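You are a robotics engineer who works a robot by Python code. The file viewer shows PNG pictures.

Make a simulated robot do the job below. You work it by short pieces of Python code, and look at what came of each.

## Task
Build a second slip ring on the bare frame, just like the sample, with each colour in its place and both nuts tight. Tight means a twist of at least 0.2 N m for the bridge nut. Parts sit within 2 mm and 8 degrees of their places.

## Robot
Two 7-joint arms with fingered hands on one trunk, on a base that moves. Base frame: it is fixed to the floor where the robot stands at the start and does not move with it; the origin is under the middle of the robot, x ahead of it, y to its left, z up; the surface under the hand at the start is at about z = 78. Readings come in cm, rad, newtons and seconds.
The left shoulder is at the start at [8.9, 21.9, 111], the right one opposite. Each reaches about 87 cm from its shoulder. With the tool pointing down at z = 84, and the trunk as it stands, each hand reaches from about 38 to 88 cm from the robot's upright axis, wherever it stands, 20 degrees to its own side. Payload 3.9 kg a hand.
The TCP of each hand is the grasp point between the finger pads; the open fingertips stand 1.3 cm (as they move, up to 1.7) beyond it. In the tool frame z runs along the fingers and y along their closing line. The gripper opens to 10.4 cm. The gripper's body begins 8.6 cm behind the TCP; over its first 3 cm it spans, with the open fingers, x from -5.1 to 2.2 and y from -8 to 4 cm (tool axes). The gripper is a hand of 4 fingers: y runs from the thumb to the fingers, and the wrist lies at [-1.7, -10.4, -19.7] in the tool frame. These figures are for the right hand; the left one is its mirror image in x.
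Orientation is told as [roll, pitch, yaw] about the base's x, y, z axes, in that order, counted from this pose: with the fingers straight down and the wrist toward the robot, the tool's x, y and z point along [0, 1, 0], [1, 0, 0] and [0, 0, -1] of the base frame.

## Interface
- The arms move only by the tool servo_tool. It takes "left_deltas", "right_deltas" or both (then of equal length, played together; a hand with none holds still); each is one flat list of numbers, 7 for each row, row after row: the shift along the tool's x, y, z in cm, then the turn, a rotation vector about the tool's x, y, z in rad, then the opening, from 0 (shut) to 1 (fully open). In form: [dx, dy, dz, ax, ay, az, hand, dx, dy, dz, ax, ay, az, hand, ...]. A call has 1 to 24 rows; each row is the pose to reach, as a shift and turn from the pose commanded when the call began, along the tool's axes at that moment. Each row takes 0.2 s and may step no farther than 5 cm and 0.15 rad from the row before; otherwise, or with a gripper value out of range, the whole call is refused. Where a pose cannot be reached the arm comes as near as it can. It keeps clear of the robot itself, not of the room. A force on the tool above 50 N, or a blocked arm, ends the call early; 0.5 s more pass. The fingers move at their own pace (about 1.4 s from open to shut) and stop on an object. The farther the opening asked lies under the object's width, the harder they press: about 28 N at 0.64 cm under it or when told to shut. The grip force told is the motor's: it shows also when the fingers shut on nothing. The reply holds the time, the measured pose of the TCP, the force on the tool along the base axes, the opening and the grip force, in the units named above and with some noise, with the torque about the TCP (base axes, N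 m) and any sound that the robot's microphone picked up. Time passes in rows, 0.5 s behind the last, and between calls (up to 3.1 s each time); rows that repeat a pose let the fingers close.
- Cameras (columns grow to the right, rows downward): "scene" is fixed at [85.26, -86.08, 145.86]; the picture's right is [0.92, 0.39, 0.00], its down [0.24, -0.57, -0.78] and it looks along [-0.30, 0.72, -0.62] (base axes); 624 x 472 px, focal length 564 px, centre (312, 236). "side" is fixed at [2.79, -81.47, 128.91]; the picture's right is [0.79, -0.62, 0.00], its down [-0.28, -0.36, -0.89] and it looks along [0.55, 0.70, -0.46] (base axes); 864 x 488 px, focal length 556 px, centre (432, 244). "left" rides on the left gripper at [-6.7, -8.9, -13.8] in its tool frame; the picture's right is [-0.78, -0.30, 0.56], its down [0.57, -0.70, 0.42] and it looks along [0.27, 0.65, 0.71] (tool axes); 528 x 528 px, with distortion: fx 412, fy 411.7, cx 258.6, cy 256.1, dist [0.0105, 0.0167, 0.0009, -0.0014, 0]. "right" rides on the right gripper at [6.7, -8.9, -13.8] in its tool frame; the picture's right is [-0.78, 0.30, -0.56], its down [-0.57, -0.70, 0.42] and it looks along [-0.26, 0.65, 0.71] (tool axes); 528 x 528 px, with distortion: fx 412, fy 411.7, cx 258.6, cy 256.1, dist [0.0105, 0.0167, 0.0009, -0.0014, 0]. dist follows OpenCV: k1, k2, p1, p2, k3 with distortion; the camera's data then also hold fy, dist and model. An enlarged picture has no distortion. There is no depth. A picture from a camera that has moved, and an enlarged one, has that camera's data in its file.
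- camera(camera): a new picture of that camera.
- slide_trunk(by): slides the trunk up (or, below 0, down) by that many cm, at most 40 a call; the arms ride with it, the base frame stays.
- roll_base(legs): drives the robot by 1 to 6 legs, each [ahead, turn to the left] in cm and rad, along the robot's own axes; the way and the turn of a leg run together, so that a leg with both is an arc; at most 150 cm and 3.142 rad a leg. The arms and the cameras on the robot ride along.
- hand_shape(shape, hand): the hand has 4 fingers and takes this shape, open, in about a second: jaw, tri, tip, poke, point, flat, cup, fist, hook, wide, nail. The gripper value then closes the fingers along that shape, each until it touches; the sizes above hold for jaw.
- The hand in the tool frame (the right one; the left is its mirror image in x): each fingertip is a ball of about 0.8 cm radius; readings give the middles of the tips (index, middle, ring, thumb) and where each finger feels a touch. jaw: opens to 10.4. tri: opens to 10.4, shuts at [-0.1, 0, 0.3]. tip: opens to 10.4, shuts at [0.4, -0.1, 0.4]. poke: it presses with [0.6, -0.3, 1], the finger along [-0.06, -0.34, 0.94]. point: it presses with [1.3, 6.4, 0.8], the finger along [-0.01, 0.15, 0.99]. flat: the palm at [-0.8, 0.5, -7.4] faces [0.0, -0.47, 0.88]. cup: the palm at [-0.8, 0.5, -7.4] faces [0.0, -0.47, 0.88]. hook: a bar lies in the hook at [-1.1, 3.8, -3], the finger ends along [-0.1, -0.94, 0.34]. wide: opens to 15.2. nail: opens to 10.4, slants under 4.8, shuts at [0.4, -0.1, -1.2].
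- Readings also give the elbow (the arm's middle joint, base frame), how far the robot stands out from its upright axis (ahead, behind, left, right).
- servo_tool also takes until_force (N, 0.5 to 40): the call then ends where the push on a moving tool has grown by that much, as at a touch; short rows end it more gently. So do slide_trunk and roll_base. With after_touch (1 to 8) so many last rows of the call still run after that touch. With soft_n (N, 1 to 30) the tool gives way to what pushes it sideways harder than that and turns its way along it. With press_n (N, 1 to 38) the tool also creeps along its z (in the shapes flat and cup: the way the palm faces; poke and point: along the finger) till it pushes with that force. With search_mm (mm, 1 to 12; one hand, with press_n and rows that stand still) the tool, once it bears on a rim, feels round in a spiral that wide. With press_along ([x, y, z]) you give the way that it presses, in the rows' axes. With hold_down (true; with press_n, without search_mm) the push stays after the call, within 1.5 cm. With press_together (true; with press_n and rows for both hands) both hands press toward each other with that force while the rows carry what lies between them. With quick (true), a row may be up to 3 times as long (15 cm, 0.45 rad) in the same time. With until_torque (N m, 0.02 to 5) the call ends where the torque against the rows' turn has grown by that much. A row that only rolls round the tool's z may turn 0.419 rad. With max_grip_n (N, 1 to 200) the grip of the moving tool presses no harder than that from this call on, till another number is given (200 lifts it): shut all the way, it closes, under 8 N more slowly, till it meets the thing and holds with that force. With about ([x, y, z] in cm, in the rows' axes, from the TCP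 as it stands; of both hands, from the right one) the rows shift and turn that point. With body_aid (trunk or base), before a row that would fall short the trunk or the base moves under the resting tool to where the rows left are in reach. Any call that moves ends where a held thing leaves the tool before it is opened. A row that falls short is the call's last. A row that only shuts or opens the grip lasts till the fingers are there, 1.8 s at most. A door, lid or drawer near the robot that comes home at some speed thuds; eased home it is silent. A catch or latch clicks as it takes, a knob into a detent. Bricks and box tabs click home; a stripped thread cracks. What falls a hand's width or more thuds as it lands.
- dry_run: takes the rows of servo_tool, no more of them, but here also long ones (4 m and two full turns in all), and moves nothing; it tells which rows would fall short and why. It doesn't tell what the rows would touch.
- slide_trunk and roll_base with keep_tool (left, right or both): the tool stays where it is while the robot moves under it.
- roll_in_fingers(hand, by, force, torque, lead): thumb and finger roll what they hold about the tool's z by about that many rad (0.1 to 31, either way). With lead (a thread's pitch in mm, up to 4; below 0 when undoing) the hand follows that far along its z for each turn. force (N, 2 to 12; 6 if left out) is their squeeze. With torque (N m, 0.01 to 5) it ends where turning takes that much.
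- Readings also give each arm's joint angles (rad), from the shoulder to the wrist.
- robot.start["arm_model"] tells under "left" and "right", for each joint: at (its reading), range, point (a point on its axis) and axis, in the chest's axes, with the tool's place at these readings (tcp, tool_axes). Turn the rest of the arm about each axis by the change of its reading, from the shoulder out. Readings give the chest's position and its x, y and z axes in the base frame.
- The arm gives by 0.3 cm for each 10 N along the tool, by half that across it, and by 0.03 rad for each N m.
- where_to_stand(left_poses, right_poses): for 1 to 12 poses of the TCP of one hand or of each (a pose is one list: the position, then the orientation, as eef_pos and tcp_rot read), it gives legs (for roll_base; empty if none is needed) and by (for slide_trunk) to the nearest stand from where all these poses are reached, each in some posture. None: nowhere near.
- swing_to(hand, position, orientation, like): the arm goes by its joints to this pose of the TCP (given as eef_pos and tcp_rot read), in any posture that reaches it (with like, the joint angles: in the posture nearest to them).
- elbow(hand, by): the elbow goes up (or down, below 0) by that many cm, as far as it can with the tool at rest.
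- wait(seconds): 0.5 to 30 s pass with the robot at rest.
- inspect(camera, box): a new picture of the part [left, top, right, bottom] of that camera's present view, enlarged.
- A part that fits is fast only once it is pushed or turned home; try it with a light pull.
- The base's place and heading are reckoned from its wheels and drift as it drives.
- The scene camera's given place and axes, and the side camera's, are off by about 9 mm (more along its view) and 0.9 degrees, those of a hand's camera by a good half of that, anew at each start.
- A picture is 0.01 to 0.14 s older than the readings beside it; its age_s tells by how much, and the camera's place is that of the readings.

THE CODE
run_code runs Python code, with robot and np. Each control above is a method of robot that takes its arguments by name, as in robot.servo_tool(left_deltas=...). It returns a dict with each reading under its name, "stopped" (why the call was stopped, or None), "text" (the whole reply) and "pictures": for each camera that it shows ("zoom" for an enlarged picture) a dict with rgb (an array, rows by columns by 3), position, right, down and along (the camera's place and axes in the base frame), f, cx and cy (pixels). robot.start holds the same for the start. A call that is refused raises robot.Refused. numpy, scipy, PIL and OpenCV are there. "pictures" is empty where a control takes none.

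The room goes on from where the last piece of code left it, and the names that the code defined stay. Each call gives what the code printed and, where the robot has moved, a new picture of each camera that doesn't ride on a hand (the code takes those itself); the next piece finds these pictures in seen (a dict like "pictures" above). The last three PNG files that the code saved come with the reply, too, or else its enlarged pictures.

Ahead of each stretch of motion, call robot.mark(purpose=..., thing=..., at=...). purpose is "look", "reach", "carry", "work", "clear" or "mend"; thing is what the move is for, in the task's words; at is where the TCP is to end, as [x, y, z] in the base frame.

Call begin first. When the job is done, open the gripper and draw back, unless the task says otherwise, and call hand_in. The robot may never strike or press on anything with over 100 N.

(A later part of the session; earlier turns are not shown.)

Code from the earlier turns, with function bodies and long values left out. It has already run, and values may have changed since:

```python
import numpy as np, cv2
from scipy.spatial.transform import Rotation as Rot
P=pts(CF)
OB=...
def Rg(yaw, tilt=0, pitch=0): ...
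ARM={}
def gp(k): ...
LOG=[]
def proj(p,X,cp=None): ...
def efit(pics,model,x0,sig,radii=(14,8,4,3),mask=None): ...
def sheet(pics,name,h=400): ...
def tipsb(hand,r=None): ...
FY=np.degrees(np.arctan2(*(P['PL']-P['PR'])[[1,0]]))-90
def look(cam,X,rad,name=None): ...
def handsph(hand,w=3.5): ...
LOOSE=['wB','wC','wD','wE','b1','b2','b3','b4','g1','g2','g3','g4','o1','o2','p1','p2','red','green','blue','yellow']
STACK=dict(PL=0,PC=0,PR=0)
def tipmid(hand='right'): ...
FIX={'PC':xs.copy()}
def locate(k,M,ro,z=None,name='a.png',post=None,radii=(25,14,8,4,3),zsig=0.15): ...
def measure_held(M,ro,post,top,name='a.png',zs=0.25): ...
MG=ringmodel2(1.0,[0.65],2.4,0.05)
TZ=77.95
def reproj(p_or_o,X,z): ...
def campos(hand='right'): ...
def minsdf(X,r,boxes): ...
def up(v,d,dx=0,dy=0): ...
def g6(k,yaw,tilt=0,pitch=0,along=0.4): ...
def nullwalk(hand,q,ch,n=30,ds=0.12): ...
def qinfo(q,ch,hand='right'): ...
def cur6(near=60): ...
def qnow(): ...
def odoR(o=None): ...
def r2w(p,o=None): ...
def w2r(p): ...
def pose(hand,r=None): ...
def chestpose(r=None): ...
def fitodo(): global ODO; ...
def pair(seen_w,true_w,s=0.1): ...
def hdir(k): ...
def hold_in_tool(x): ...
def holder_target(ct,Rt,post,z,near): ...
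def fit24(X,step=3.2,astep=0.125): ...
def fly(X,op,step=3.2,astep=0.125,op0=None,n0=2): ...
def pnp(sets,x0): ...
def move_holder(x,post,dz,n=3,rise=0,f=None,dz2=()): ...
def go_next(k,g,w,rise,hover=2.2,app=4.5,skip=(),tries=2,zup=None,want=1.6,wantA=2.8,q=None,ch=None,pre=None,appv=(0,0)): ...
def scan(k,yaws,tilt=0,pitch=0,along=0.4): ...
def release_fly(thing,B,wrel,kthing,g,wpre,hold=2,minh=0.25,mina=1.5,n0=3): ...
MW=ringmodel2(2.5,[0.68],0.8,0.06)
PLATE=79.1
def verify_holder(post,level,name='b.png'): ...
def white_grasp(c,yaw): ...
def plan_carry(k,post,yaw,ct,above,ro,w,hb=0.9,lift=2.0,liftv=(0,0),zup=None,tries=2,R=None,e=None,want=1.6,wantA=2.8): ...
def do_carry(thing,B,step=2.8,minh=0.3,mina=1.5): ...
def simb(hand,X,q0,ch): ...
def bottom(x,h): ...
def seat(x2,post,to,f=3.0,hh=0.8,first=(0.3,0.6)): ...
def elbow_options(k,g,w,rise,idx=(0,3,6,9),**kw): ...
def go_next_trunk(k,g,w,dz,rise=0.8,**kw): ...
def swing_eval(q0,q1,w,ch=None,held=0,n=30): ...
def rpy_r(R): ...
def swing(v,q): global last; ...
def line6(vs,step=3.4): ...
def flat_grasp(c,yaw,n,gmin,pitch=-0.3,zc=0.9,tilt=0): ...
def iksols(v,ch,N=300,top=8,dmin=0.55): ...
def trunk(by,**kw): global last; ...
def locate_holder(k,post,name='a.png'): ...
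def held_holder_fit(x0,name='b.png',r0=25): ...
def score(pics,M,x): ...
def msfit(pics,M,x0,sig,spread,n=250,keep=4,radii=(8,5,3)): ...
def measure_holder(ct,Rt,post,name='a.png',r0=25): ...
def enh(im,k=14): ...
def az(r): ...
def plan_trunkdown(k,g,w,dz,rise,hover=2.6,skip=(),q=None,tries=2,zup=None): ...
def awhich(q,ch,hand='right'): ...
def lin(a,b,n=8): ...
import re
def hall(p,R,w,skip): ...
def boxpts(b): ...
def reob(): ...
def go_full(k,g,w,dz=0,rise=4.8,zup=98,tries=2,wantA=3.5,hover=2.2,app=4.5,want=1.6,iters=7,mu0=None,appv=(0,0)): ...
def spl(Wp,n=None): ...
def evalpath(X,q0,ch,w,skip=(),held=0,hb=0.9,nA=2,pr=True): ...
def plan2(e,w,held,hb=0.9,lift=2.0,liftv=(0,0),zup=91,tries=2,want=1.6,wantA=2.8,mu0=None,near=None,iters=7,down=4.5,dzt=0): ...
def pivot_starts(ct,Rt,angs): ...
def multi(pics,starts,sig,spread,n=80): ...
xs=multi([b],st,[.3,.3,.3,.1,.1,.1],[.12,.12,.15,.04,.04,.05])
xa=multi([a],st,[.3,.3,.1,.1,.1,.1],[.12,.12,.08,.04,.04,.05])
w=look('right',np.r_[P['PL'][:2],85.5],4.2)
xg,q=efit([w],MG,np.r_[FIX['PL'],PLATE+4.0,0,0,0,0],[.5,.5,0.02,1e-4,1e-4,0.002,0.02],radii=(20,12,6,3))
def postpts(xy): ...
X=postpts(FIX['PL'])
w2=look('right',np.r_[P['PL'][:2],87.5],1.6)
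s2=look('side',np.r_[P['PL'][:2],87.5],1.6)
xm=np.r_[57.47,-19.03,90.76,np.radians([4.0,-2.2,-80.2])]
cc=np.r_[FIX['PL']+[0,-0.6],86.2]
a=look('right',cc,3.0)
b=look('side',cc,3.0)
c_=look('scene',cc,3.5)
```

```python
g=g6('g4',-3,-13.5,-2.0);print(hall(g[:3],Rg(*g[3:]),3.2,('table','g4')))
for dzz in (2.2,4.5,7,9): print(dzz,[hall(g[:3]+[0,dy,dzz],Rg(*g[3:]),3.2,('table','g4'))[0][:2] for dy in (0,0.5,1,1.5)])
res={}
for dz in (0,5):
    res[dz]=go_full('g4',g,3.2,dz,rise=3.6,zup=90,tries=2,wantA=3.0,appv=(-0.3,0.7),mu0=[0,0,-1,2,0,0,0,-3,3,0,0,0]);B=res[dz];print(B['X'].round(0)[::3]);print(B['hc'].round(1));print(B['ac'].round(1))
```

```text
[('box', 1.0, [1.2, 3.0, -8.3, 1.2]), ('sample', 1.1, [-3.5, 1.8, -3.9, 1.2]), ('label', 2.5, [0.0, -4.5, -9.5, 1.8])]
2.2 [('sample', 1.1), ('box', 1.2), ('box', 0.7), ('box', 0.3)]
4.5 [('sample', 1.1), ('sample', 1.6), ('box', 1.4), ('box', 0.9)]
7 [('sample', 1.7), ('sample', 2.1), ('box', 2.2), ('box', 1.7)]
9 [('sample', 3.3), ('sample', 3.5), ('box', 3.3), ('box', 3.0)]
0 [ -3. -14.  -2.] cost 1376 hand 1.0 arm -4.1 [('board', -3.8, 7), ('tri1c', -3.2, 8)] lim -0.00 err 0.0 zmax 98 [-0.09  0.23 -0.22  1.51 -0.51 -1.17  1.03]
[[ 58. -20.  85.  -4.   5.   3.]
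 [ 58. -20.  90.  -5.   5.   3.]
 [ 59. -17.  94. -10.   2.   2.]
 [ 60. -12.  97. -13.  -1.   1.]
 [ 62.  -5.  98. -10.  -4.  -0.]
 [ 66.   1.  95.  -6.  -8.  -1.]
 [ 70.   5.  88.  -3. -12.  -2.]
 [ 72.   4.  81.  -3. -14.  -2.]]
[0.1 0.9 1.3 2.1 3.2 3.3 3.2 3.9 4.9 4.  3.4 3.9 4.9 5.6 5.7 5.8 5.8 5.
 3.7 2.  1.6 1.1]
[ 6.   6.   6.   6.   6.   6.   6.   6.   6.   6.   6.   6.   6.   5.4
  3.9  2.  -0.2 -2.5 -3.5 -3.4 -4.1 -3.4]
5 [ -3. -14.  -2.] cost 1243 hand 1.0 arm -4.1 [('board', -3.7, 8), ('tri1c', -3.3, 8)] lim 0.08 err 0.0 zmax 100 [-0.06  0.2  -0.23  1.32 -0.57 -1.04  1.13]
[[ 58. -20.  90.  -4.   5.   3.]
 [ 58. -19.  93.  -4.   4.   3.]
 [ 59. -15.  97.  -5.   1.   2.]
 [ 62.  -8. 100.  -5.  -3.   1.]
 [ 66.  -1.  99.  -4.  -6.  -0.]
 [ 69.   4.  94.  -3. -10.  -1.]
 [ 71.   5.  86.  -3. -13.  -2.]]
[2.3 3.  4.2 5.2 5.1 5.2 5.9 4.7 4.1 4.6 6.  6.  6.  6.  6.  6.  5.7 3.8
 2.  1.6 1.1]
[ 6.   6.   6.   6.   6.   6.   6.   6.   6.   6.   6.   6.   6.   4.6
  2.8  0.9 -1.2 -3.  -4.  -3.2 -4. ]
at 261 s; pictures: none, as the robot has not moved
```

```python
c0,Rc=chestpose();Qn=simb('right',lin(res[0]['X'][-1],g)[None],res[0]['Q'][-1],(c0,Rc))[0][0,-1]
for dz in (0,6,12):
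    chq=(c0+[0,0,dz],Rc);Q=simb('right',lin(g,g,6)[None],Qn,chq)[0][0,-1];print('dz',dz)
    for i,q in nullwalk('right',Q,chq,n=40).items():
        if i%4==0: print('  ',i,qinfo(q,chq),awhich(q,chq))
best=[]
for yaw in range(-60,260,10):
    o=[]
    for tl in range(-30,31,6):
        for pt in (-24,-12,0,12,24):
            gg=g6('g4',yaw,tl,pt);S=handsph('right',3.0);X=S[:,:3]@Rg(*gg[3:]).T+gg[:3]
            o.append((min(minsdf(X[None],S[:,3],[v for k,v in OB.items() if k not in('table','g4')])[0],(X[:,2]-S[:,3]-TZ).min()+0.6),tl,pt))
    o.sort(reverse=True);z=[u for u in o if u[2]==0][0];print(yaw,'%.1f'%o[0][0],o[0][1:],'| pitch0 %.1f'%z[0],z[1])
```

```text
dz 0
   -8 q [-0.01 -0.29  0.29  1.46 -0.88 -0.9   0.64] elbow [ 28.  -2. 104.] arm -4.2 lim 0.11 [('board', -4.2, 8), ('tri1c', 0.9, 7)]
   -4 q [-0.08 -0.04  0.02  1.48 -0.7  -1.05  0.82] elbow [ 31.  -8. 103.] arm -3.6 lim 0.36 [('board', -3.6, 8), ('tri1c', -2.6, 7)]
   0 q [-0.09  0.23 -0.22  1.51 -0.51 -1.17  1.03] elbow [ 34. -14. 103.] arm -3.8 lim 0.63 [('board', -3.8, 7), ('tri1c', -3.2, 8)]
   4 q [-0.05  0.5  -0.46  1.55 -0.31 -1.25  1.26] elbow [ 39. -19. 106.] arm -3.5 lim 0.76 [('board', -3.5, 7), ('tri1c', -1.0, 9)]
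   8 q [ 0.06  0.74 -0.72  1.6  -0.12 -1.29  1.49] elbow [ 45. -21. 109.] arm -2.2 lim 0.72 [('board', -2.2, 7), ('tri1b', 0.7, 10)]
   12 q [ 0.23  0.93 -1.01  1.64  0.05 -1.29  1.71] elbow [ 50. -22. 114.] arm -1.2 lim 0.72 [('board', -1.2, 7), ('tri1b', 2.0, 11)]
   16 q [ 0.46  1.06 -1.33  1.68  0.18 -1.26  1.9 ] elbow [ 54. -20. 118.] arm 0.9 lim 0.75 [('board', 0.9, 7), ('tri1b', 2.8, 12)]
   20 q [ 0.71  1.1  -1.67  1.7   0.29 -1.21  2.08] elbow [ 57. -18. 122.] arm 2.6 lim 0.80 [('board', 2.6, 9), ('tri1b', 3.2, 13)]
   24 q [ 0.98  1.08 -2.01  1.72  0.38 -1.14  2.26] elbow [ 59. -14. 125.] arm 3.3 lim 0.56 [('tri1b', 3.3, 13), ('board', 3.6, 10)]
   28 q [ 1.22  0.99 -2.34  1.73  0.47 -1.04  2.45] elbow [ 61. -10. 128.] arm 3.8 lim 0.23 [('tri1b', 3.8, 13), ('board', 4.3, 10)]
dz 6
   -8 q [ 0.03 -0.24  0.34  1.22 -0.97 -0.77  0.82] elbow [ 30.  -2. 110.] arm -3.2 lim 0.16 [('board', -3.2, 8), ('tri1c', 0.6, 7)]
   -4 q [-0.04 -0.02  0.03  1.24 -0.77 -0.9   0.98] elbow [ 32.  -8. 109.] arm -3.7 lim 0.38 [('board', -3.7, 8), ('tri1c', -2.3, 7)]
   0 q [-0.04  0.22 -0.25  1.27 -0.57 -1.02  1.17] elbow [ 35. -13. 109.] arm -3.9 lim 0.62 [('board', -3.9, 8), ('tri1c', -2.9, 8)]
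   4 q [ 0.01  0.46 -0.53  1.32 -0.36 -1.11  1.37] elbow [ 40. -17. 111.] arm -3.8 lim 0.86 [('board', -3.8, 7), ('tri1c', -1.0, 9)]
   8 q [ 0.12  0.67 -0.82  1.36 -0.16 -1.16  1.59] elbow [ 45. -19. 114.] arm -3.5 lim 0.85 [('board', -3.5, 7), ('tri1c', 1.4, 9)]
   12 q [ 0.29  0.83 -1.13  1.41  0.01 -1.17  1.8 ] elbow [ 50. -19. 118.] arm -1.3 lim 0.84 [('board', -1.3, 7), ('tri1b', 2.5, 12)]
   16 q [ 0.5   0.93 -1.46  1.44  0.16 -1.14  2.  ] elbow [ 54. -17. 121.] arm 1.2 lim 0.86 [('board', 1.2, 8), ('tri1b', 3.0, 12)]
   20 q [ 0.74  0.95 -1.81  1.47  0.29 -1.1   2.19] elbow [ 57. -14. 125.] arm 2.7 lim 0.76 [('board', 2.7, 9), ('tri1b', 3.2, 13)]
   24 q [ 0.97  0.9  -2.15  1.49  0.4  -1.02  2.38] elbow [ 59. -10. 128.] arm 3.6 lim 0.42 [('tri1b', 3.6, 13), ('board', 3.7, 10)]
   28 q [ 1.17  0.77 -2.47  1.5   0.52 -0.92  2.59] elbow [ 60.  -5. 130.] arm 4.3 lim 0.10 [('tri1b', 4.3, 13), ('board', 4.5, 11)]
dz 12
   -16 q [ 0.35 -0.39  1.06  0.91 -1.65 -0.39  1.02] elbow [ 33.   4. 118.] arm -3.4 lim 0.02 [('board', -3.4, 9), ('tri1c', 4.0, 9)]
   -12 q [ 0.21 -0.29  0.71  0.9  -1.38 -0.51  1.03] elbow [ 33.   1. 117.] arm -3.4 lim 0.11 [('board', -3.4, 9), ('tri1c', 2.6, 9)]
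   -8 q [ 0.11 -0.16  0.37  0.91 -1.13 -0.64  1.1 ] elbow [ 33.  -3. 115.] arm -3.3 lim 0.24 [('board', -3.3, 9), ('tri1c', 0.9, 9)]
   -4 q [ 0.06  0.01  0.04  0.93 -0.89 -0.76  1.21] elbow [ 35.  -7. 115.] arm -3.0 lim 0.41 [('board', -3.0, 8), ('tri1c', -0.8, 9)]
   0 q [ 0.05  0.2  -0.29  0.97 -0.65 -0.87  1.35] elbow [ 37. -11. 115.] arm -3.7 lim 0.60 [('board', -3.7, 8), ('tri1c', -1.4, 9)]
   4 q [ 0.1   0.39 -0.6   1.01 -0.42 -0.95  1.52] elbow [ 41. -13. 117.] arm -3.8 lim 0.79 [('board', -3.8, 8), ('tri1c', -0.1, 9)]
   8 q [ 0.2   0.56 -0.92  1.06 -0.2  -1.    1.71] elbow [ 45. -15. 119.] arm -2.8 lim 0.97 [('board', -2.8, 8), ('tri1c', 1.6, 10)]
   12 q [ 0.35  0.69 -1.26  1.11 -0.   -1.02  1.9 ] elbow [ 49. -15. 122.] arm -0.7 lim 0.99 [('board', -0.7, 8), ('tri1b', 2.7, 12)]
   16 q [ 0.54  0.76 -1.61  1.15  0.17 -1.    2.1 ] elbow [ 53. -13. 125.] arm 1.3 lim 0.91 [('board', 1.3, 9), ('tri1b', 3.2, 13)]
   20 q [ 0.74  0.76 -1.96  1.18  0.33 -0.96  2.29] elbow [ 55. -10. 127.] arm 2.7 lim 0.61 [('board', 2.7, 10), ('tri1b', 3.4, 13)]
   24 q [ 0.93  0.68 -2.3   1.21  0.48 -0.88  2.49] elbow [ 57.  -6. 130.] arm 3.6 lim 0.27 [('board', 3.6, 10), ('tri1b', 3.9, 13)]
-60 -0.3 (12, 0) | pitch0 -0.3 12
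-50 0.4 (6, 0) | pitch0 0.4 6
-40 0.9 (6, -12) | pitch0 0.1 12
-30 0.7 (-6, -12) | pitch0 0.1 -12
-20 0.8 (-12, -12) | pitch0 0.7 -12
-10 1.0 (-12, -12) | pitch0 0.9 -18
0 1.0 (-12, 0) | pitch0 1.0 -12
10 1.0 (-6, 0) | pitch0 1.0 -6
20 0.5 (-6, -12) | pitch0 0.4 -6
30 0.2 (-6, -24) | pitch0 -0.2 0
40 -0.3 (-6, -24) | pitch0 -0.8 0
50 -0.6 (-6, -24) | pitch0 -1.3 6
60 -1.1 (-12, -24) | pitch0 -1.6 12
70 -1.3 (-30, -24) | pitch0 -1.8 18
80 -1.1 (-30, -24) | pitch0 -2.1 -24
90 -1.0 (-24, -12) | pitch0 -1.3 -30
100 -0.8 (-30, -12) | pitch0 -1.1 -30
110 -0.4 (-30, 0) | pitch0 -0.4 -30
120 -0.5 (-30, 0) | pitch0 -0.5 -30
130 -0.9 (-30, 12) | pitch0 -1.0 -18
140 -0.8 (-30, 12) | pitch0 -1.4 -24
150 -0.8 (0, -24) | pitch0 -1.6 -6
160 -0.5 (-12, -24) | pitch0 -1.5 -6
170 -0.1 (-18, -24) | pitch0 -1.3 -12
180 0.2 (-24, -24) | pitch0 -0.4 -18
190 0.5 (-24, -24) | pitch0 0.2 -18
200 0.5 (-18, 0) | pitch0 0.5 -18
210 0.7 (-18, 12) | pitch0 0.5 -18
220 0.4 (-12, 12) | pitch0 0.3 -18
230 -0.0 (-12, 12) | pitch0 -0.2 -18
240 -0.4 (-12, 12) | pitch0 -0.6 -24
250 -0.7 (-12, 12) | pitch0 -1.0 -18
at 261 s; pictures: none, as the robot has not moved
```

```python
scan('wC',range(-40,130,10));scan('wB',range(-40,130,10))
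res={}
for k,yaw in (('wC',20),('wC',40),('wB',30)):
    res[(k,yaw)]=go_full(k,g6(k,yaw),5.65,0,rise=3.8,zup=90,tries=2,wantA=2.8);B=res[(k,yaw)];print(B['X'].round(0)[::4]);print(B['hc'].round(1))
```

```text
wC -40:1.7tray -30:1.2tray -20:0.8tray -10:0.6tray 0:0.5tray 10:0.6tray 20:0.8tray 30:1.2tray 40:1.7tray 50:2.3tray 60:2.2tray 70:2.1tray 80:2.2tray 90:2.3tray 100:2.1o2 110:1.5o2 120:1.3o2
wB -40:2.8wC -30:2.2wC -20:1.8wC -10:1.6wC 0:1.6wC 10:1.6wC 20:1.8wC 30:2.3wC 40:1.9o2 50:1.5o2 60:1.5o2 70:2.0o2 80:2.7o2 90:3.5o2 100:3.3p1 110:2.8p1 120:2.6p1
0 [20.  0.  0.] cost 105 hand 0.8 arm 6.0 [('table', 15.1, 15), ('PR', 17.8, 12)] lim 0.17 err 0.0 zmax 90 [-0.6   0.6   0.76  1.17  1.48 -0.87 -1.07]
[[ 58. -20.  85.  -4.   5.   3.]
 [ 58. -21.  89.  -3.   5.   3.]
 [ 59. -26.  90.   3.   5.   2.]
 [ 61. -35.  88.  11.   4.   1.]
 [ 63. -43.  85.  18.   1.   0.]
 [ 64. -46.  82.  20.   0.   0.]]
[0.1 1.8 2.5 2.6 2.8 3.2 3.5 3.4 3.2 2.2 2.2 3.7 5.9 6.  6.  6.  6.  6.
 6.  4.5 4.  2. ]
0 [40.  0.  0.] cost 99 hand 1.6 arm 6.0 [('table', 15.1, 15), ('PR', 19.6, 10)] lim 0.17 err 0.0 zmax 90 [-0.49  0.74  0.76  0.89  1.62 -1.11 -1.51]
[[ 58. -20.  85.  -4.   5.   3.]
 [ 58. -20.  89.  -3.   5.   3.]
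 [ 60. -25.  90.   6.   5.   2.]
 [ 61. -33.  88.  21.   3.   1.]
 [ 63. -41.  86.  34.   1.   0.]
 [ 64. -46.  83.  40.   0.   0.]]
[0.1 1.8 2.5 2.5 2.6 2.9 3.3 3.2 3.1 2.4 1.6 2.1 4.1 5.8 6.  6.  6.  6.
 6.  6.  4.8 4.4 2.6]
0 [30.  0.  0.] cost 97 hand 1.7 arm 6.0 [('table', 15.1, 15), ('PR', 22.5, 13)] lim 0.17 err 0.0 zmax 90 [-0.72  0.43  0.91  1.27  1.53 -1.06 -1.36]
[[ 58. -20.  85.  -4.   5.   3.]
 [ 58. -21.  90.  -3.   5.   3.]
 [ 58. -26.  90.   4.   5.   2.]
 [ 57. -35.  88.  16.   3.   1.]
 [ 55. -44.  85.  26.   1.   0.]
 [ 54. -47.  82.  30.   0.   0.]]
[0.1 1.8 2.5 2.6 2.8 3.2 3.9 3.8 3.6 2.8 1.8 1.7 3.3 4.9 6.  6.  6.  6.
 6.  6.  5.3 3.5]
at 261 s; pictures: none, as the robot has not moved
```

```python
g=g6('wC',45);B=go_full('wC',g,5.65,0,rise=3.8,zup=90,tries=2,wantA=2.8);print(B['hc'].round(1))
r=release_fly('green holder',B,3.1,'white disc',g,5.65)
x=locate('wC',MW,2.5,z=78.77,zsig=0.03,post='PL')
xv=verify_holder('PL',4.72)
```

```text
0 [45.  0.  0.] cost 100 hand 1.9 arm 6.0 [('table', 15.1, 15), ('PR', 19.8, 9)] lim 0.17 err 0.0 zmax 90 [-0.44  0.78  0.75  0.8   1.63 -1.18 -1.62]
[0.1 1.8 2.5 2.6 2.7 3.  3.5 3.4 3.3 2.5 1.9 2.5 4.4 5.7 6.  6.  6.  6.
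 6.  6.  5.1 4.6 2.8]
t 265.5 stop None pos [63.12, -46.55, 80.06] rot [ 0.3  0.1 44.1] F [-0.1, -0.7, 1.1] T [0.0, -0.02, 0.01] open 5.63 grip 0.1 tips [0.99, 3.46, -0.59] [0.01, -3.67, -0.81] elb [33.53, -33.28, 114.93] q [-0.525, 0.763, 0.759, 0.942, 1.644, -1.178, -1.527] chest [11.04, 3.84, 131.82]
[] gap 5.6 miss [-0.14  0.15  0.01 -0.36  0.29  0.11]
q [-0.52  0.76  0.76  0.94  1.64 -1.18 -1.53] elbow [ 34. -33. 115.] arm 17.3 lim 0.63 [[0.99, 3.46, -0.59], [-1.18, -0.45, -4.55], [-3.03, -0.69, -5.4], [0.01, -3.67, -0.81]]
wC [ 6.3910e+01 -4.5568e+01  7.8780e+01  0.0000e+00 -0.0000e+00  0.0000e+00
 -1.3000e-02] [0.84] was [ 63.65 -45.74  78.79]
seat [-0.02 -0.02  0.  ] [ 0.9 -0.9 -1.6] [0.7, 0.88]
at 265 s; pictures: scene, side, a.png, b.png
```

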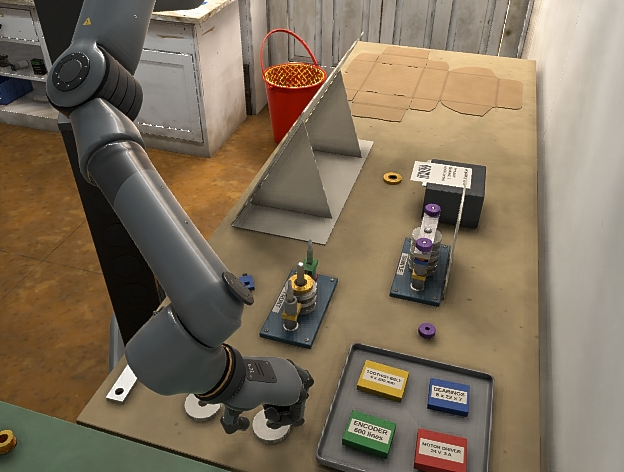

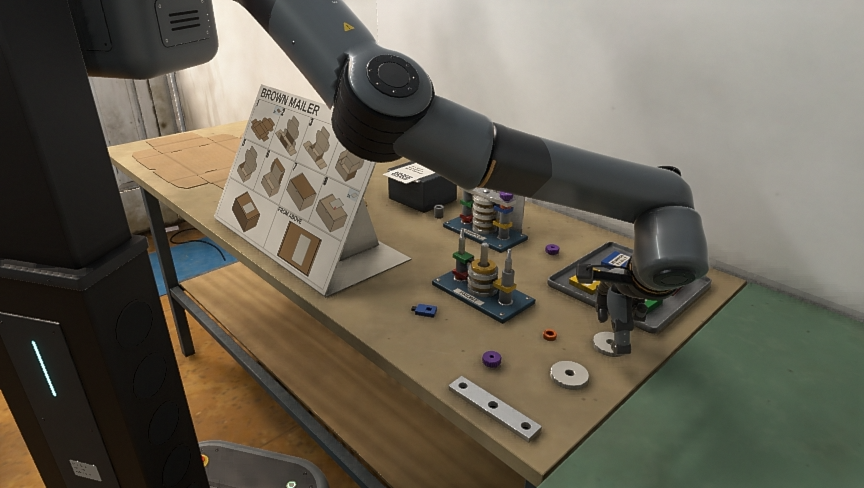

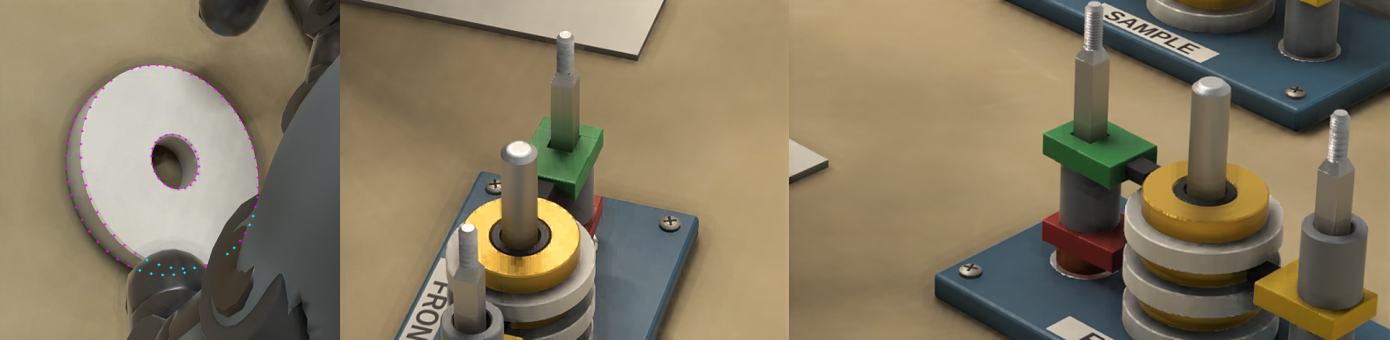

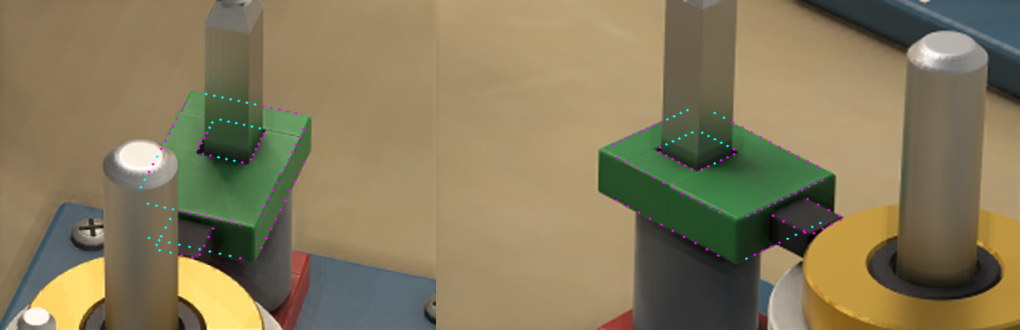

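```python
c=x[:3].copy()
white_grasp(c,45)
print(tipsb('right').round(2),tipmid())
mid=tipmid()[0];ct=np.r_[mid[:2],-0.8];LOOSE.remove('wC');TF=reob()
Rp=Rg(45,0,-0.6);e=np.r_[np.r_[P['PC'][:2],P['PC'][2]+2.3]-Rp@ct,45,0,-0.6]
B=plan2(e,4.7,2.5,lift=2.0,zup=90,down=3.8)
a=look('right',c,3.8);sheet([a],'a.png',340)
```

```text
t 267.4 stop stopped in row 7 (right hand): the force on the tool changed by as much as was asked; the commanded pose now lies on the row's line, as far along as the tool got pos [63.62, -46.69, 78.32] rot [-0.1 -0.5 44.6] F [0.5, -0.1, 3.1] T [-0.04, 0.02, 0.04] open 5.67 grip 0.0 tips [0.99, 3.46, -0.59] [0.18, -3.75, -0.75] elb [36.12, -32.26, 114.75] q [-0.433, 0.792, 0.747, 0.782, 1.641, -1.187, -1.627] chest [11.0, 3.87, 131.81]
['right_touch: [-, -, -, [0.59, -3.48, 0.33]]'] ball heights [0.99 1.09] off [ 0.   -0.06]
t 268.7 stop None pos [63.55, -46.59, 77.92] rot [-0.1 -0.6 44.6] F [-0.5, 0.4, 0.9] T [-0.04, 0.0, -0.02] open 5.27 grip 5.7 tips [1.0, 3.0, -0.89] [-0.08, -3.24, -0.99] elb [36.43, -32.16, 114.19] q [-0.419, 0.796, 0.747, 0.752, 1.641, -1.189, -1.646] chest [11.05, 3.85, 131.81]
['right_touch: [[0.81, 2.33, -0.77], -, -, [0.23, -2.57, -0.72]]'] gap 4.73
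[[ 65.76 -43.    78.84]
 [ 64.86 -46.84  83.45]
 [ 65.98 -48.51  84.12]
 [ 62.13 -48.19  78.88]] (array([ 0.46, -0.12, -0.94]), np.float64(4.733561399402394))
hand start 2.1 mid 1.8 end 1.9 | arm 6.0@0/19 | lim 0.24 j1 | err 0.0 | zmax 91 | q [-0.88  0.3   0.65  2.15  1.2  -1.07 -0.8 ]
hand start 2.1 mid 1.8 end 1.9 | arm 6.0@0/19 | lim 0.24 j1 | err 0.0 | zmax 91 | q [-0.88  0.3   0.65  2.15  1.21 -1.07 -0.8 ]
down q [-0.84  0.29  0.6   2.05  1.18 -1.02 -0.87] elbow [ 18. -28. 113.] arm 13.5 lim 0.31 rows [13]
[[ 64. -46.  78.  45.  -0.  -1.]
 [ 64. -44.  82.  45.   0.  -1.]
 [ 63. -39.  86.  46.   0.  -1.]
 [ 61. -33.  90.  46.   1.  -1.]
 [ 60. -28.  91.  46.   0.  -1.]
 [ 59. -25.  91.  45.   0.  -1.]
 [ 59. -24.  89.  45.   0.  -1.]]
[2.1 2.9 3.5 4.4 5.6 6.  6.  5.3 3.2 1.8 2.  2.6 2.9 2.9 3.  3.1 3.1 3.
 1.9]
[6. 6. 6. 6. 6. 6. 6. 6. 6. 6. 6. 6. 6. 6. 6. 6. 6. 6. 6.]
at 269 s; pictures: scene, side, a.png
```

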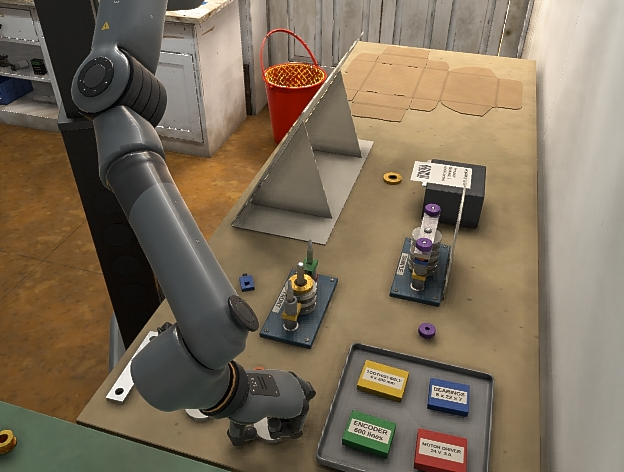

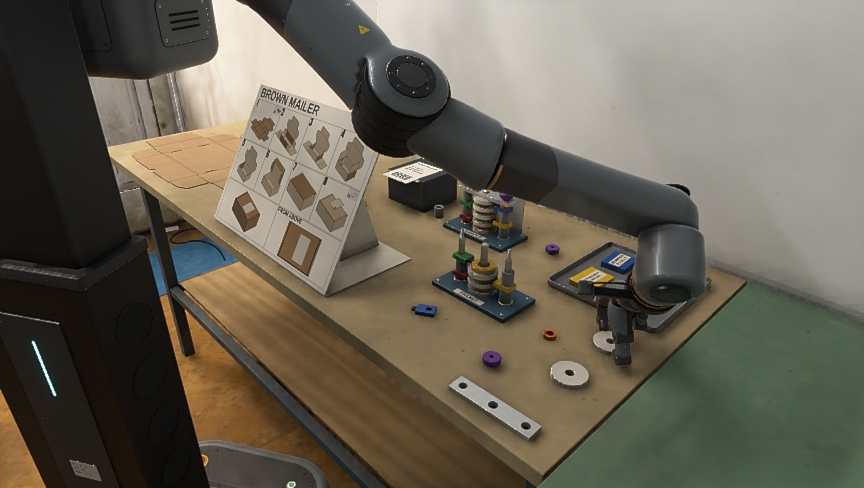

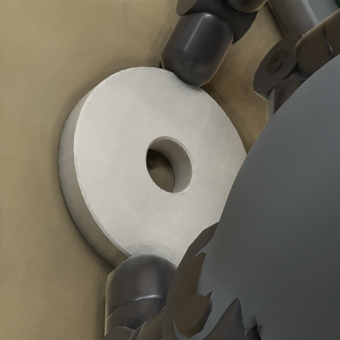

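```python
r=do_carry('white disc',B)
x1,x2=measure_held(MW,2.5,'PC',-0.1)
```

```text
t 271.7 stop None pos [57.97, -25.03, 88.97] rot [ 0.1 -0.3 44.5] F [0.2, -0.5, -0.5] T [0.04, -0.03, -0.01] open 5.27 grip 6.3 tips [1.0, 3.0, -0.89] [-0.08, -3.24, -0.99] elb [16.78, -29.34, 113.95] q [-0.887, 0.309, 0.644, 2.15, 1.208, -1.065, -0.799] chest [11.07, 3.82, 131.83]
['right_touch: [[0.84, 2.42, -0.79], -, -, [0.2, -2.48, -0.79]]'] gap 4.73 miss [-0.01 -0.09 -0.1   0.05  0.11  0.26]
hand  [ 5.8264e+01 -2.3903e+01  8.9678e+01  2.0000e-02 -8.0000e-03  0.0000e+00
 -1.0000e-02] [0.92] tool [ 0.51  0.1  -0.71] offset [0.1 0.1]
fixed [ 5.8044e+01 -2.4137e+01  8.9851e+01  1.8000e-02 -4.0000e-03  2.0000e-03
  1.4000e-02] [0.75, 0.83] offset [-0.13 -0.14]
at 272 s; pictures: scene, side, a.png
```

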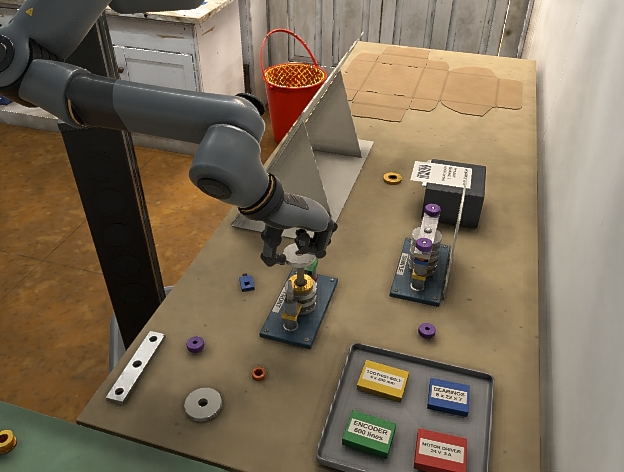

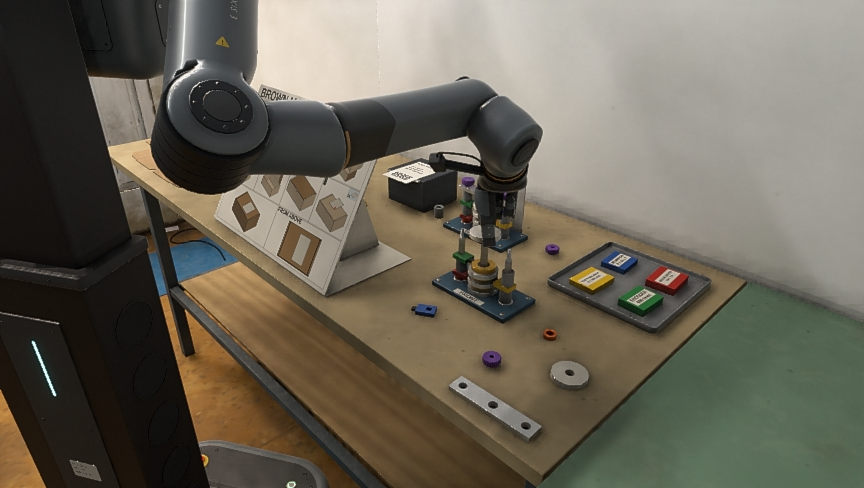

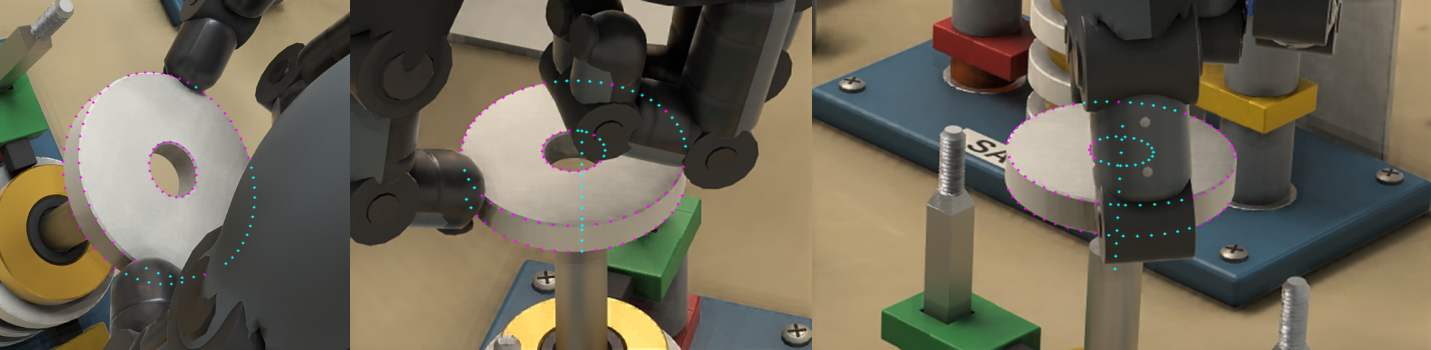

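```python
h,Rh=pose('right');robot.mark(purpose='carry',thing='white disc',at=[float(v) for v in w2r(h+[0.13,0.14,-4.5])])
r=seat(x2,'PC',85.3,first=(0.3,0.7))
sheet([look('right',np.r_[P['PC'][:2],85.5],3.8),look('scene',np.r_[P['PC'][:2],85],5),look('side',np.r_[P['PC'][:2],85],5)],'a.png',360)
STACK['PC']=5.6;TF=reob()
scan('b1',range(-40,200,10));print(P['b1'])
```

```text
t 274.2 stop None pos [58.14, -24.78, 84.73] rot [-0.5  0.2 44.5] F [-1.1, -1.1, -0.1] T [0.03, 0.01, -0.03] open 5.19 grip 5.9 tips [1.02, 3.06, -0.89] [0.15, -3.13, -1.02] elb [18.06, -28.46, 112.9] q [-0.836, 0.3, 0.571, 2.044, 1.15, -1.0, -0.852] chest [11.02, 3.83, 131.83]
['right_touch: [[0.72, 2.32, -0.96], -, -, [0.24, -2.58, -0.87]]'] went down 4.24
b1 -40:0.1tri2 -30:0.1labe -20:0.3boar -10:0.0boar 0:0.1boar 10:-0.3tri2 20:-0.5labe 30:-0.9labe 40:-0.2labe 50:0.4labe 60:0.8labe 70:1.0labe 80:1.2labe 90:1.2labe 100:1.4labe 110:1.4labe 120:0.9labe 130:0.3labe 140:-0.2labe 150:-0.5labe 160:-0.3labe 170:0.3labe 180:1.0labe 190:1.8labe
[60.5267713  20.26739055 78.77817065]
at 274 s; pictures: scene, side, a.png
```

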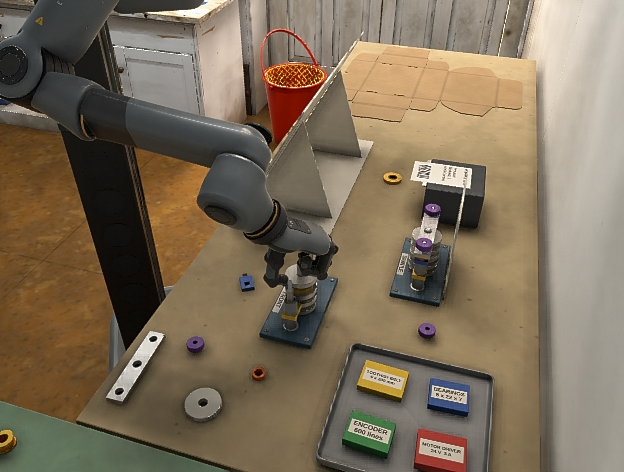

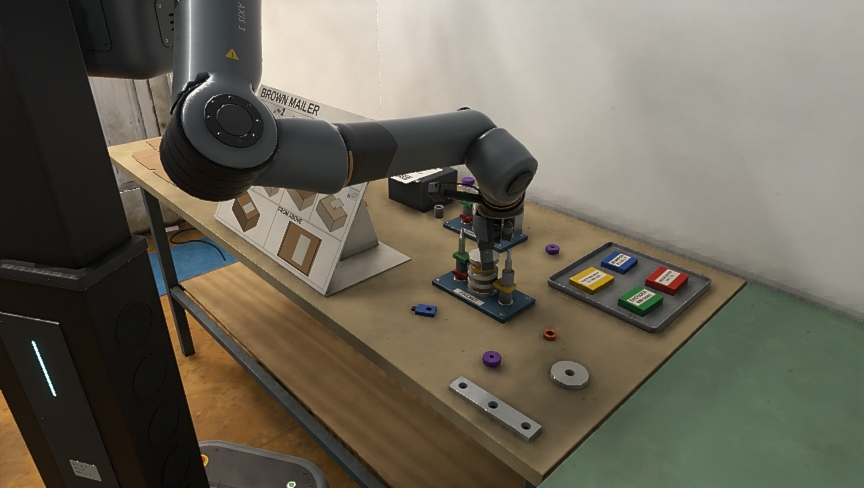

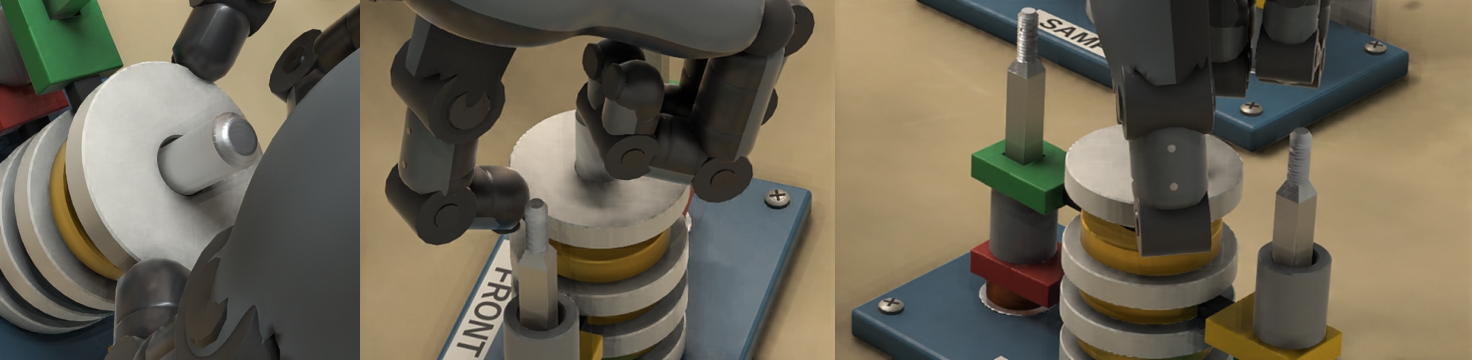

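```python
c0,Rc=chestpose();SOL={}
for yaw in (85,100,110):
  g=g6('b1',yaw);print('yaw',yaw,hall(g[:3],Rg(*g[3:]),4.75,('table','b1'))[:2])
  for dz in (-6,0,6):
    chq=(c0+[0,0,dz],Rc)
    Q=simb('right',lin(g,g,10)[None],np.array([0.9,0.9,-1.3,1.3,1.8,-1.5,-0.3]),chq)[0][0,-1];nw=nullwalk('right',Q,chq,n=30);SOL[(yaw,dz)]=nw
    print(' dz',dz,[(i,awhich(q,chq)[0][1],round(float(np.minimum(q-ARM['right']['lo'],ARM['right']['hi']-q).min()),2)) for i,q in nw.items() if i%3==0])
chq=(c0,Rc)
for i,q in SOL[(100,0)].items():
    if i%3==0: print(i,qinfo(q,chq),awhich(q,chq))
for t in LOG:
    tm=float(re.search(r'time: ([\d.]+)',t).group(1))
    if 128<tm<149: print(tm,[re.search(k+r': (.*)',t).group(1) for k in('right_eef_pos','right_joint angles','chest position')])
```

```text
yaw 85 [('label', 1.2, [-3.2, -1.4, -10.4, 2.0]), ('box', 3.0, [-3.2, 1.8, -9.4, 1.9])]
 dz -6 [(-24, -3.6, 0.02), (-21, -3.4, 0.21), (-18, -4.3, 0.43), (-15, -3.5, 0.65), (-12, -3.1, 0.67), (-9, -1.8, 0.66), (-6, -0.5, 0.64), (-3, 0.1, 0.64), (0, 1.0, 0.64), (3, 2.1, 0.64), (6, 3.1, 0.66), (9, 3.9, 0.69), (12, 4.7, 0.73), (15, 5.6, 0.67), (18, 6.4, 0.63), (21, 7.0, 0.62), (24, 6.9, 0.65), (27, 6.9, 0.63)]
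 dz 0 [(-21, -4.0, 0.13), (-18, -4.0, 0.32), (-15, -3.4, 0.53), (-12, -4.2, 0.73), (-9, -3.2, 0.85), (-6, -2.2, 0.84), (-3, -1.3, 0.83), (0, 0.1, 0.83), (3, 1.5, 0.84), (6, 2.4, 0.86), (9, 3.2, 0.89), (12, 4.0, 0.86), (15, 4.8, 0.82), (18, 5.6, 0.8), (21, 6.3, 0.82), (24, 6.6, 0.89), (27, 6.6, 0.74)]
 dz 6 [(-21, -3.4, 0.08), (-18, -3.5, 0.23), (-15, -3.9, 0.41), (-12, -3.9, 0.6), (-9, -3.6, 0.78), (-6, -4.0, 0.95), (-3, -2.0, 1.05), (0, -0.3, 1.05), (3, 0.8, 1.06), (6, 1.6, 1.08), (9, 2.2, 1.02), (12, 2.8, 0.97), (15, 3.4, 0.95), (18, 3.9, 0.96), (21, 4.2, 1.02), (24, 4.2, 1.13), (27, 3.7, 1.0)]
yaw 100 [('label', 1.4, [-3.2, -2.9, -11.0, 2.0]), ('box', 3.2, [-3.2, -1.4, -10.4, 2.0])]
 dz -6 [(-24, -3.5, 0.05), (-21, -3.0, 0.22), (-18, -2.3, 0.42), (-15, -3.3, 0.63), (-12, -4.7, 0.74), (-9, -2.7, 0.72), (-6, -0.9, 0.71), (-3, 0.7, 0.69), (0, 2.9, 0.68), (3, 4.5, 0.67), (6, 5.2, 0.67), (9, 5.6, 0.68), (12, 5.9, 0.58), (15, 6.2, 0.52), (18, 6.7, 0.51), (21, 7.3, 0.52), (24, 6.8, 0.56), (27, 6.3, 0.63)]
 dz 0 [(-24, -3.9, 0.01), (-21, -4.1, 0.15), (-18, -3.9, 0.32), (-15, -3.2, 0.52), (-12, -2.3, 0.72), (-9, -3.3, 0.91), (-6, -3.1, 0.9), (-3, -0.3, 0.88), (0, 2.7, 0.87), (3, 4.3, 0.86), (6, 5.1, 0.86), (9, 5.4, 0.75), (12, 5.6, 0.64), (15, 5.9, 0.61), (18, 6.2, 0.6), (21, 6.7, 0.63), (24, 7.0, 0.67), (27, 6.5, 0.75)]
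 dz 6 [(-24, -3.3, 0.02), (-21, -3.3, 0.12), (-18, -3.5, 0.26), (-15, -4.0, 0.42), (-12, -3.9, 0.59), (-9, -3.0, 0.77), (-6, -1.5, 0.93), (-3, 0.4, 1.07), (0, 2.8, 1.11), (3, 4.5, 1.1), (6, 5.4, 1.0), (9, 6.1, 0.82), (12, 7.0, 0.75), (15, 7.6, 0.5), (18, 7.6, 0.23)]
yaw 110 [('label', 1.4, [-3.2, -2.9, -11.0, 2.0]), ('box', 3.1, [-3.2, -2.9, -11.0, 2.0])]
 dz -6 [(-24, -2.1, 0.07), (-21, -2.1, 0.23), (-18, -3.2, 0.42), (-15, -4.5, 0.58), (-12, -3.8, 0.72), (-9, -2.6, 0.78), (-6, -1.0, 0.76), (-3, 1.0, 0.75), (0, 3.6, 0.74), (3, 6.1, 0.73), (6, 7.1, 0.73), (9, 7.6, 0.74), (12, 7.6, 0.64), (15, 7.5, 0.47), (18, 7.5, 0.2)]
 dz 0 [(-24, -3.3, 0.04), (-21, -3.0, 0.17), (-18, -2.6, 0.33), (-15, -2.3, 0.51), (-12, -3.1, 0.7), (-9, -4.4, 0.89), (-6, -3.3, 0.96), (-3, 0.2, 0.94), (0, 3.5, 0.93), (3, 6.1, 0.93), (6, 7.3, 0.93), (9, 7.5, 0.84), (12, 7.5, 0.59), (15, 7.5, 0.33), (18, 7.5, 0.06)]
 dz 6 [(-24, -2.7, 0.06), (-21, -3.7, 0.15), (-18, -3.6, 0.27), (-15, -3.2, 0.42), (-12, -2.5, 0.58), (-9, -2.0, 0.75), (-6, -1.4, 0.91), (-3, 1.2, 1.04), (0, 4.2, 1.14), (3, 6.1, 1.15), (6, 7.5, 0.93), (9, 7.5, 0.68), (12, 7.5, 0.41), (15, 7.5, 0.14)]
-24 q [ 0.25 -0.39  0.52  1.48  0.2  -1.45 -1.51] elbow [ 31.   4. 106.] arm -3.9 lim 0.01 [('board', -3.9, 7), ('tri1c', 5.4, 7)]
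-21 q [ 0.14 -0.25  0.3   1.5   0.35 -1.41 -1.37] elbow [ 32.   0. 104.] arm -4.1 lim 0.15 [('board', -4.1, 7), ('tri1c', 2.6, 6)]
-18 q [ 0.07 -0.08  0.1   1.53  0.52 -1.34 -1.22] elbow [ 33.  -4. 103.] arm -3.9 lim 0.32 [('board', -3.9, 7), ('tri1c', -0.2, 6)]
-15 q [ 0.04  0.12 -0.09  1.55  0.68 -1.24 -1.08] elbow [ 36.  -9. 103.] arm -3.2 lim 0.52 [('board', -3.2, 7), ('tri1c', -1.9, 7)]
-12 q [ 0.05  0.32 -0.27  1.58  0.83 -1.12 -0.94] elbow [ 39. -13. 104.] arm -2.3 lim 0.72 [('board', -2.3, 7), ('tri1c', -1.3, 7)]
-9 q [ 0.1   0.51 -0.45  1.6   0.96 -0.98 -0.81] elbow [ 43. -16. 106.] arm -3.3 lim 0.91 [('board', -3.3, 6), ('tri1c', 1.1, 7)]
-6 q [ 0.18  0.69 -0.65  1.61  1.08 -0.82 -0.7 ] elbow [ 47. -18. 109.] arm -3.1 lim 0.90 [('board', -3.1, 6), ('tri1c', 3.6, 8)]
-3 q [ 0.31  0.84 -0.87  1.63  1.17 -0.66 -0.6 ] elbow [ 51. -18. 113.] arm -0.3 lim 0.88 [('board', -0.3, 6), ('tri1c', 5.6, 8)]
0 q [ 0.46  0.94 -1.1   1.64  1.25 -0.51 -0.5 ] elbow [ 54. -18. 116.] arm 2.7 lim 0.87 [('board', 2.7, 6), ('tri1c', 7.0, 9)]
3 q [ 0.63  1.   -1.35  1.65  1.3  -0.36 -0.41] elbow [ 56. -16. 119.] arm 4.3 lim 0.86 [('board', 4.3, 8), ('label', 7.8, 15)]
6 q [ 0.81  1.02 -1.6   1.65  1.32 -0.22 -0.3 ] elbow [ 58. -14. 122.] arm 5.1 lim 0.86 [('board', 5.1, 9), ('label', 7.9, 15)]
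9 q [ 0.96  1.01 -1.82  1.65  1.24 -0.1  -0.12] elbow [ 59. -12. 124.] arm 5.4 lim 0.75 [('board', 5.4, 10), ('label', 7.9, 15)]
12 q [ 1.01  1.   -1.92  1.63  1.03 -0.02  0.13] elbow [ 59. -11. 125.] arm 5.6 lim 0.64 [('board', 5.6, 10), ('tri1b', 7.9, 12)]
15 q [ 1.01  1.   -1.96  1.6   0.78  0.03  0.38] elbow [ 59. -11. 124.] arm 5.9 lim 0.61 [('board', 5.9, 9), ('tri1b', 7.5, 12)]
18 q [ 0.99  0.99 -1.96  1.56  0.53  0.06  0.62] elbow [ 59. -12. 124.] arm 6.2 lim 0.60 [('board', 6.2, 9), ('tri1b', 7.5, 12)]
21 q [ 0.96  1.   -1.94  1.51  0.27  0.1   0.86] elbow [ 59. -12. 124.] arm 6.7 lim 0.63 [('board', 6.7, 9), ('label', 7.5, 14)]
24 q [ 0.92  1.   -1.89  1.46  0.01  0.14  1.1 ] elbow [ 59. -13. 123.] arm 7.0 lim 0.67 [('label', 7.0, 13), ('board', 7.0, 8)]
27 q [ 0.87  1.   -1.81  1.41 -0.25  0.18  1.31] elbow [ 58. -13. 122.] arm 6.5 lim 0.75 [('label', 6.5, 13), ('board', 7.3, 7)]
129.2 ['[58.11, -24.87, 87.33]', '[-0.892, 0.351, 0.754, 2.243, 1.295, -1.22, -0.827]', '[11.16, 3.69, 124.84]']
131.2 ['[58.06, -24.59, 84.61]', '[-0.892, 0.272, 0.71, 2.213, 1.271, -1.124, -0.955]', '[11.16, 3.68, 124.85]']
133.9 ['[58.06, -24.87, 91.71]', '[-0.885, 0.267, 0.873, 2.347, 1.333, -1.283, -0.852]', '[11.27, 3.84, 124.96]']
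136.3 ['[60.63, 9.71, 89.19]', '[0.058, 1.196, -0.3, 2.096, 1.651, -1.155, -0.97]', '[11.23, 3.8, 124.66]']
137.7 ['[60.71, 9.82, 80.17]', '[0.075, 1.049, -0.459, 1.906, 1.536, -1.082, -1.11]', '[11.24, 3.81, 124.67]']
139.9 ['[60.67, 9.57, 77.65]', '[0.077, 1.009, -0.492, 1.847, 1.513, -1.059, -1.152]', '[11.23, 3.81, 124.67]']
141.6 ['[60.69, 9.7, 77.6]', '[0.079, 1.007, -0.492, 1.847, 1.513, -1.059, -1.152]', '[11.24, 3.8, 124.67]']
145.4 ['[58.04, -24.97, 88.62]', '[-0.88, 0.33, 0.806, 2.257, 1.333, -1.271, -0.827]', '[11.25, 3.79, 124.66]']
148.0 ['[57.95, -24.9, 84.04]', '[-0.841, 0.405, 0.66, 2.175, 1.168, -1.265, -0.738]', '[11.23, 3.8, 124.66]']
at 274 s; pictures: none, as the robot has not moved
```

```python
chq=(c0,Rc);c6=cur6(45)
for rise in (5.5,8):
  q0=simb('right',lin(c6,up(c6,rise),5)[None],qnow(),chq)[0][0,-1]
  for yaw,i in ((100,1),(100,3),(110,1),(110,3)):
    g=g6('b1',yaw)
    for hv in (6,10,14):
        q1=simb('right',lin(g,up(g,hv,-0.5,0),6)[None],SOL[(yaw,0)][i],chq)[0][0,-1];hc,ac,xx=swing_eval(q0,q1,5.0,ch=chq,n=24)
        print(rise,yaw,i,hv,'hand %.1f@%d arm %.1f@%d'%(hc[2:].min(),hc[2:].argmin()+2,ac.min(),ac.argmin()),'z %.0f..%.0f x %.0f..%.0f'%(xx[:,2].min(),xx[:,2].max(),xx[:,0].min(),xx[:,0].max()))
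```

```text
5.5 100 1 6 hand 0.6@2 arm -1.3@12 z 84..90 x 57..63
5.5 100 1 10 hand 0.3@6 arm 0.6@12 z 88..92 x 57..64
5.5 100 1 14 hand 0.0@6 arm 2.2@11 z 90..94 x 57..64
5.5 100 3 6 hand 0.6@2 arm -1.3@11 z 84..90 x 55..63
5.5 100 3 10 hand -0.4@16 arm 0.4@10 z 88..93 x 55..64
5.5 100 3 14 hand 0.1@5 arm 1.9@10 z 90..95 x 55..64
5.5 110 1 6 hand 0.4@2 arm -1.3@11 z 84..90 x 56..63
5.5 110 1 10 hand 0.5@6 arm 0.4@11 z 88..92 x 56..63
5.5 110 1 14 hand 0.2@6 arm 2.0@11 z 90..94 x 56..64
5.5 110 3 6 hand 0.6@2 arm -1.4@10 z 84..90 x 54..63
5.5 110 3 10 hand 0.2@15 arm 0.2@10 z 88..93 x 54..63
5.5 110 3 14 hand 0.2@5 arm 1.7@10 z 90..95 x 54..64
8 100 1 6 hand -0.0@6 arm -0.6@12 z 84..93 x 57..63
8 100 1 10 hand -0.1@6 arm 1.2@12 z 88..93 x 57..64
8 100 1 14 hand 0.6@6 arm 2.9@11 z 92..95 x 57..64
8 100 3 6 hand -0.1@6 arm -0.6@11 z 84..93 x 55..63
8 100 3 10 hand -0.5@17 arm 1.2@12 z 88..94 x 55..64
8 100 3 14 hand 0.7@5 arm 2.7@10 z 92..96 x 55..64
8 110 1 6 hand 0.2@6 arm -0.7@13 z 84..93 x 56..63
8 110 1 10 hand -0.1@6 arm 1.1@11 z 88..93 x 56..63
8 110 1 14 hand 0.3@6 arm 2.7@11 z 92..95 x 56..64
8 110 3 6 hand 0.0@6 arm -0.8@12 z 84..93 x 53..63
8 110 3 10 hand -0.1@6 arm 1.0@11 z 88..94 x 54..63
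8 110 3 14 hand 0.4@5 arm 2.5@11 z 92..96 x 54..64
at 274 s; pictures: none, as the robot has not moved
```

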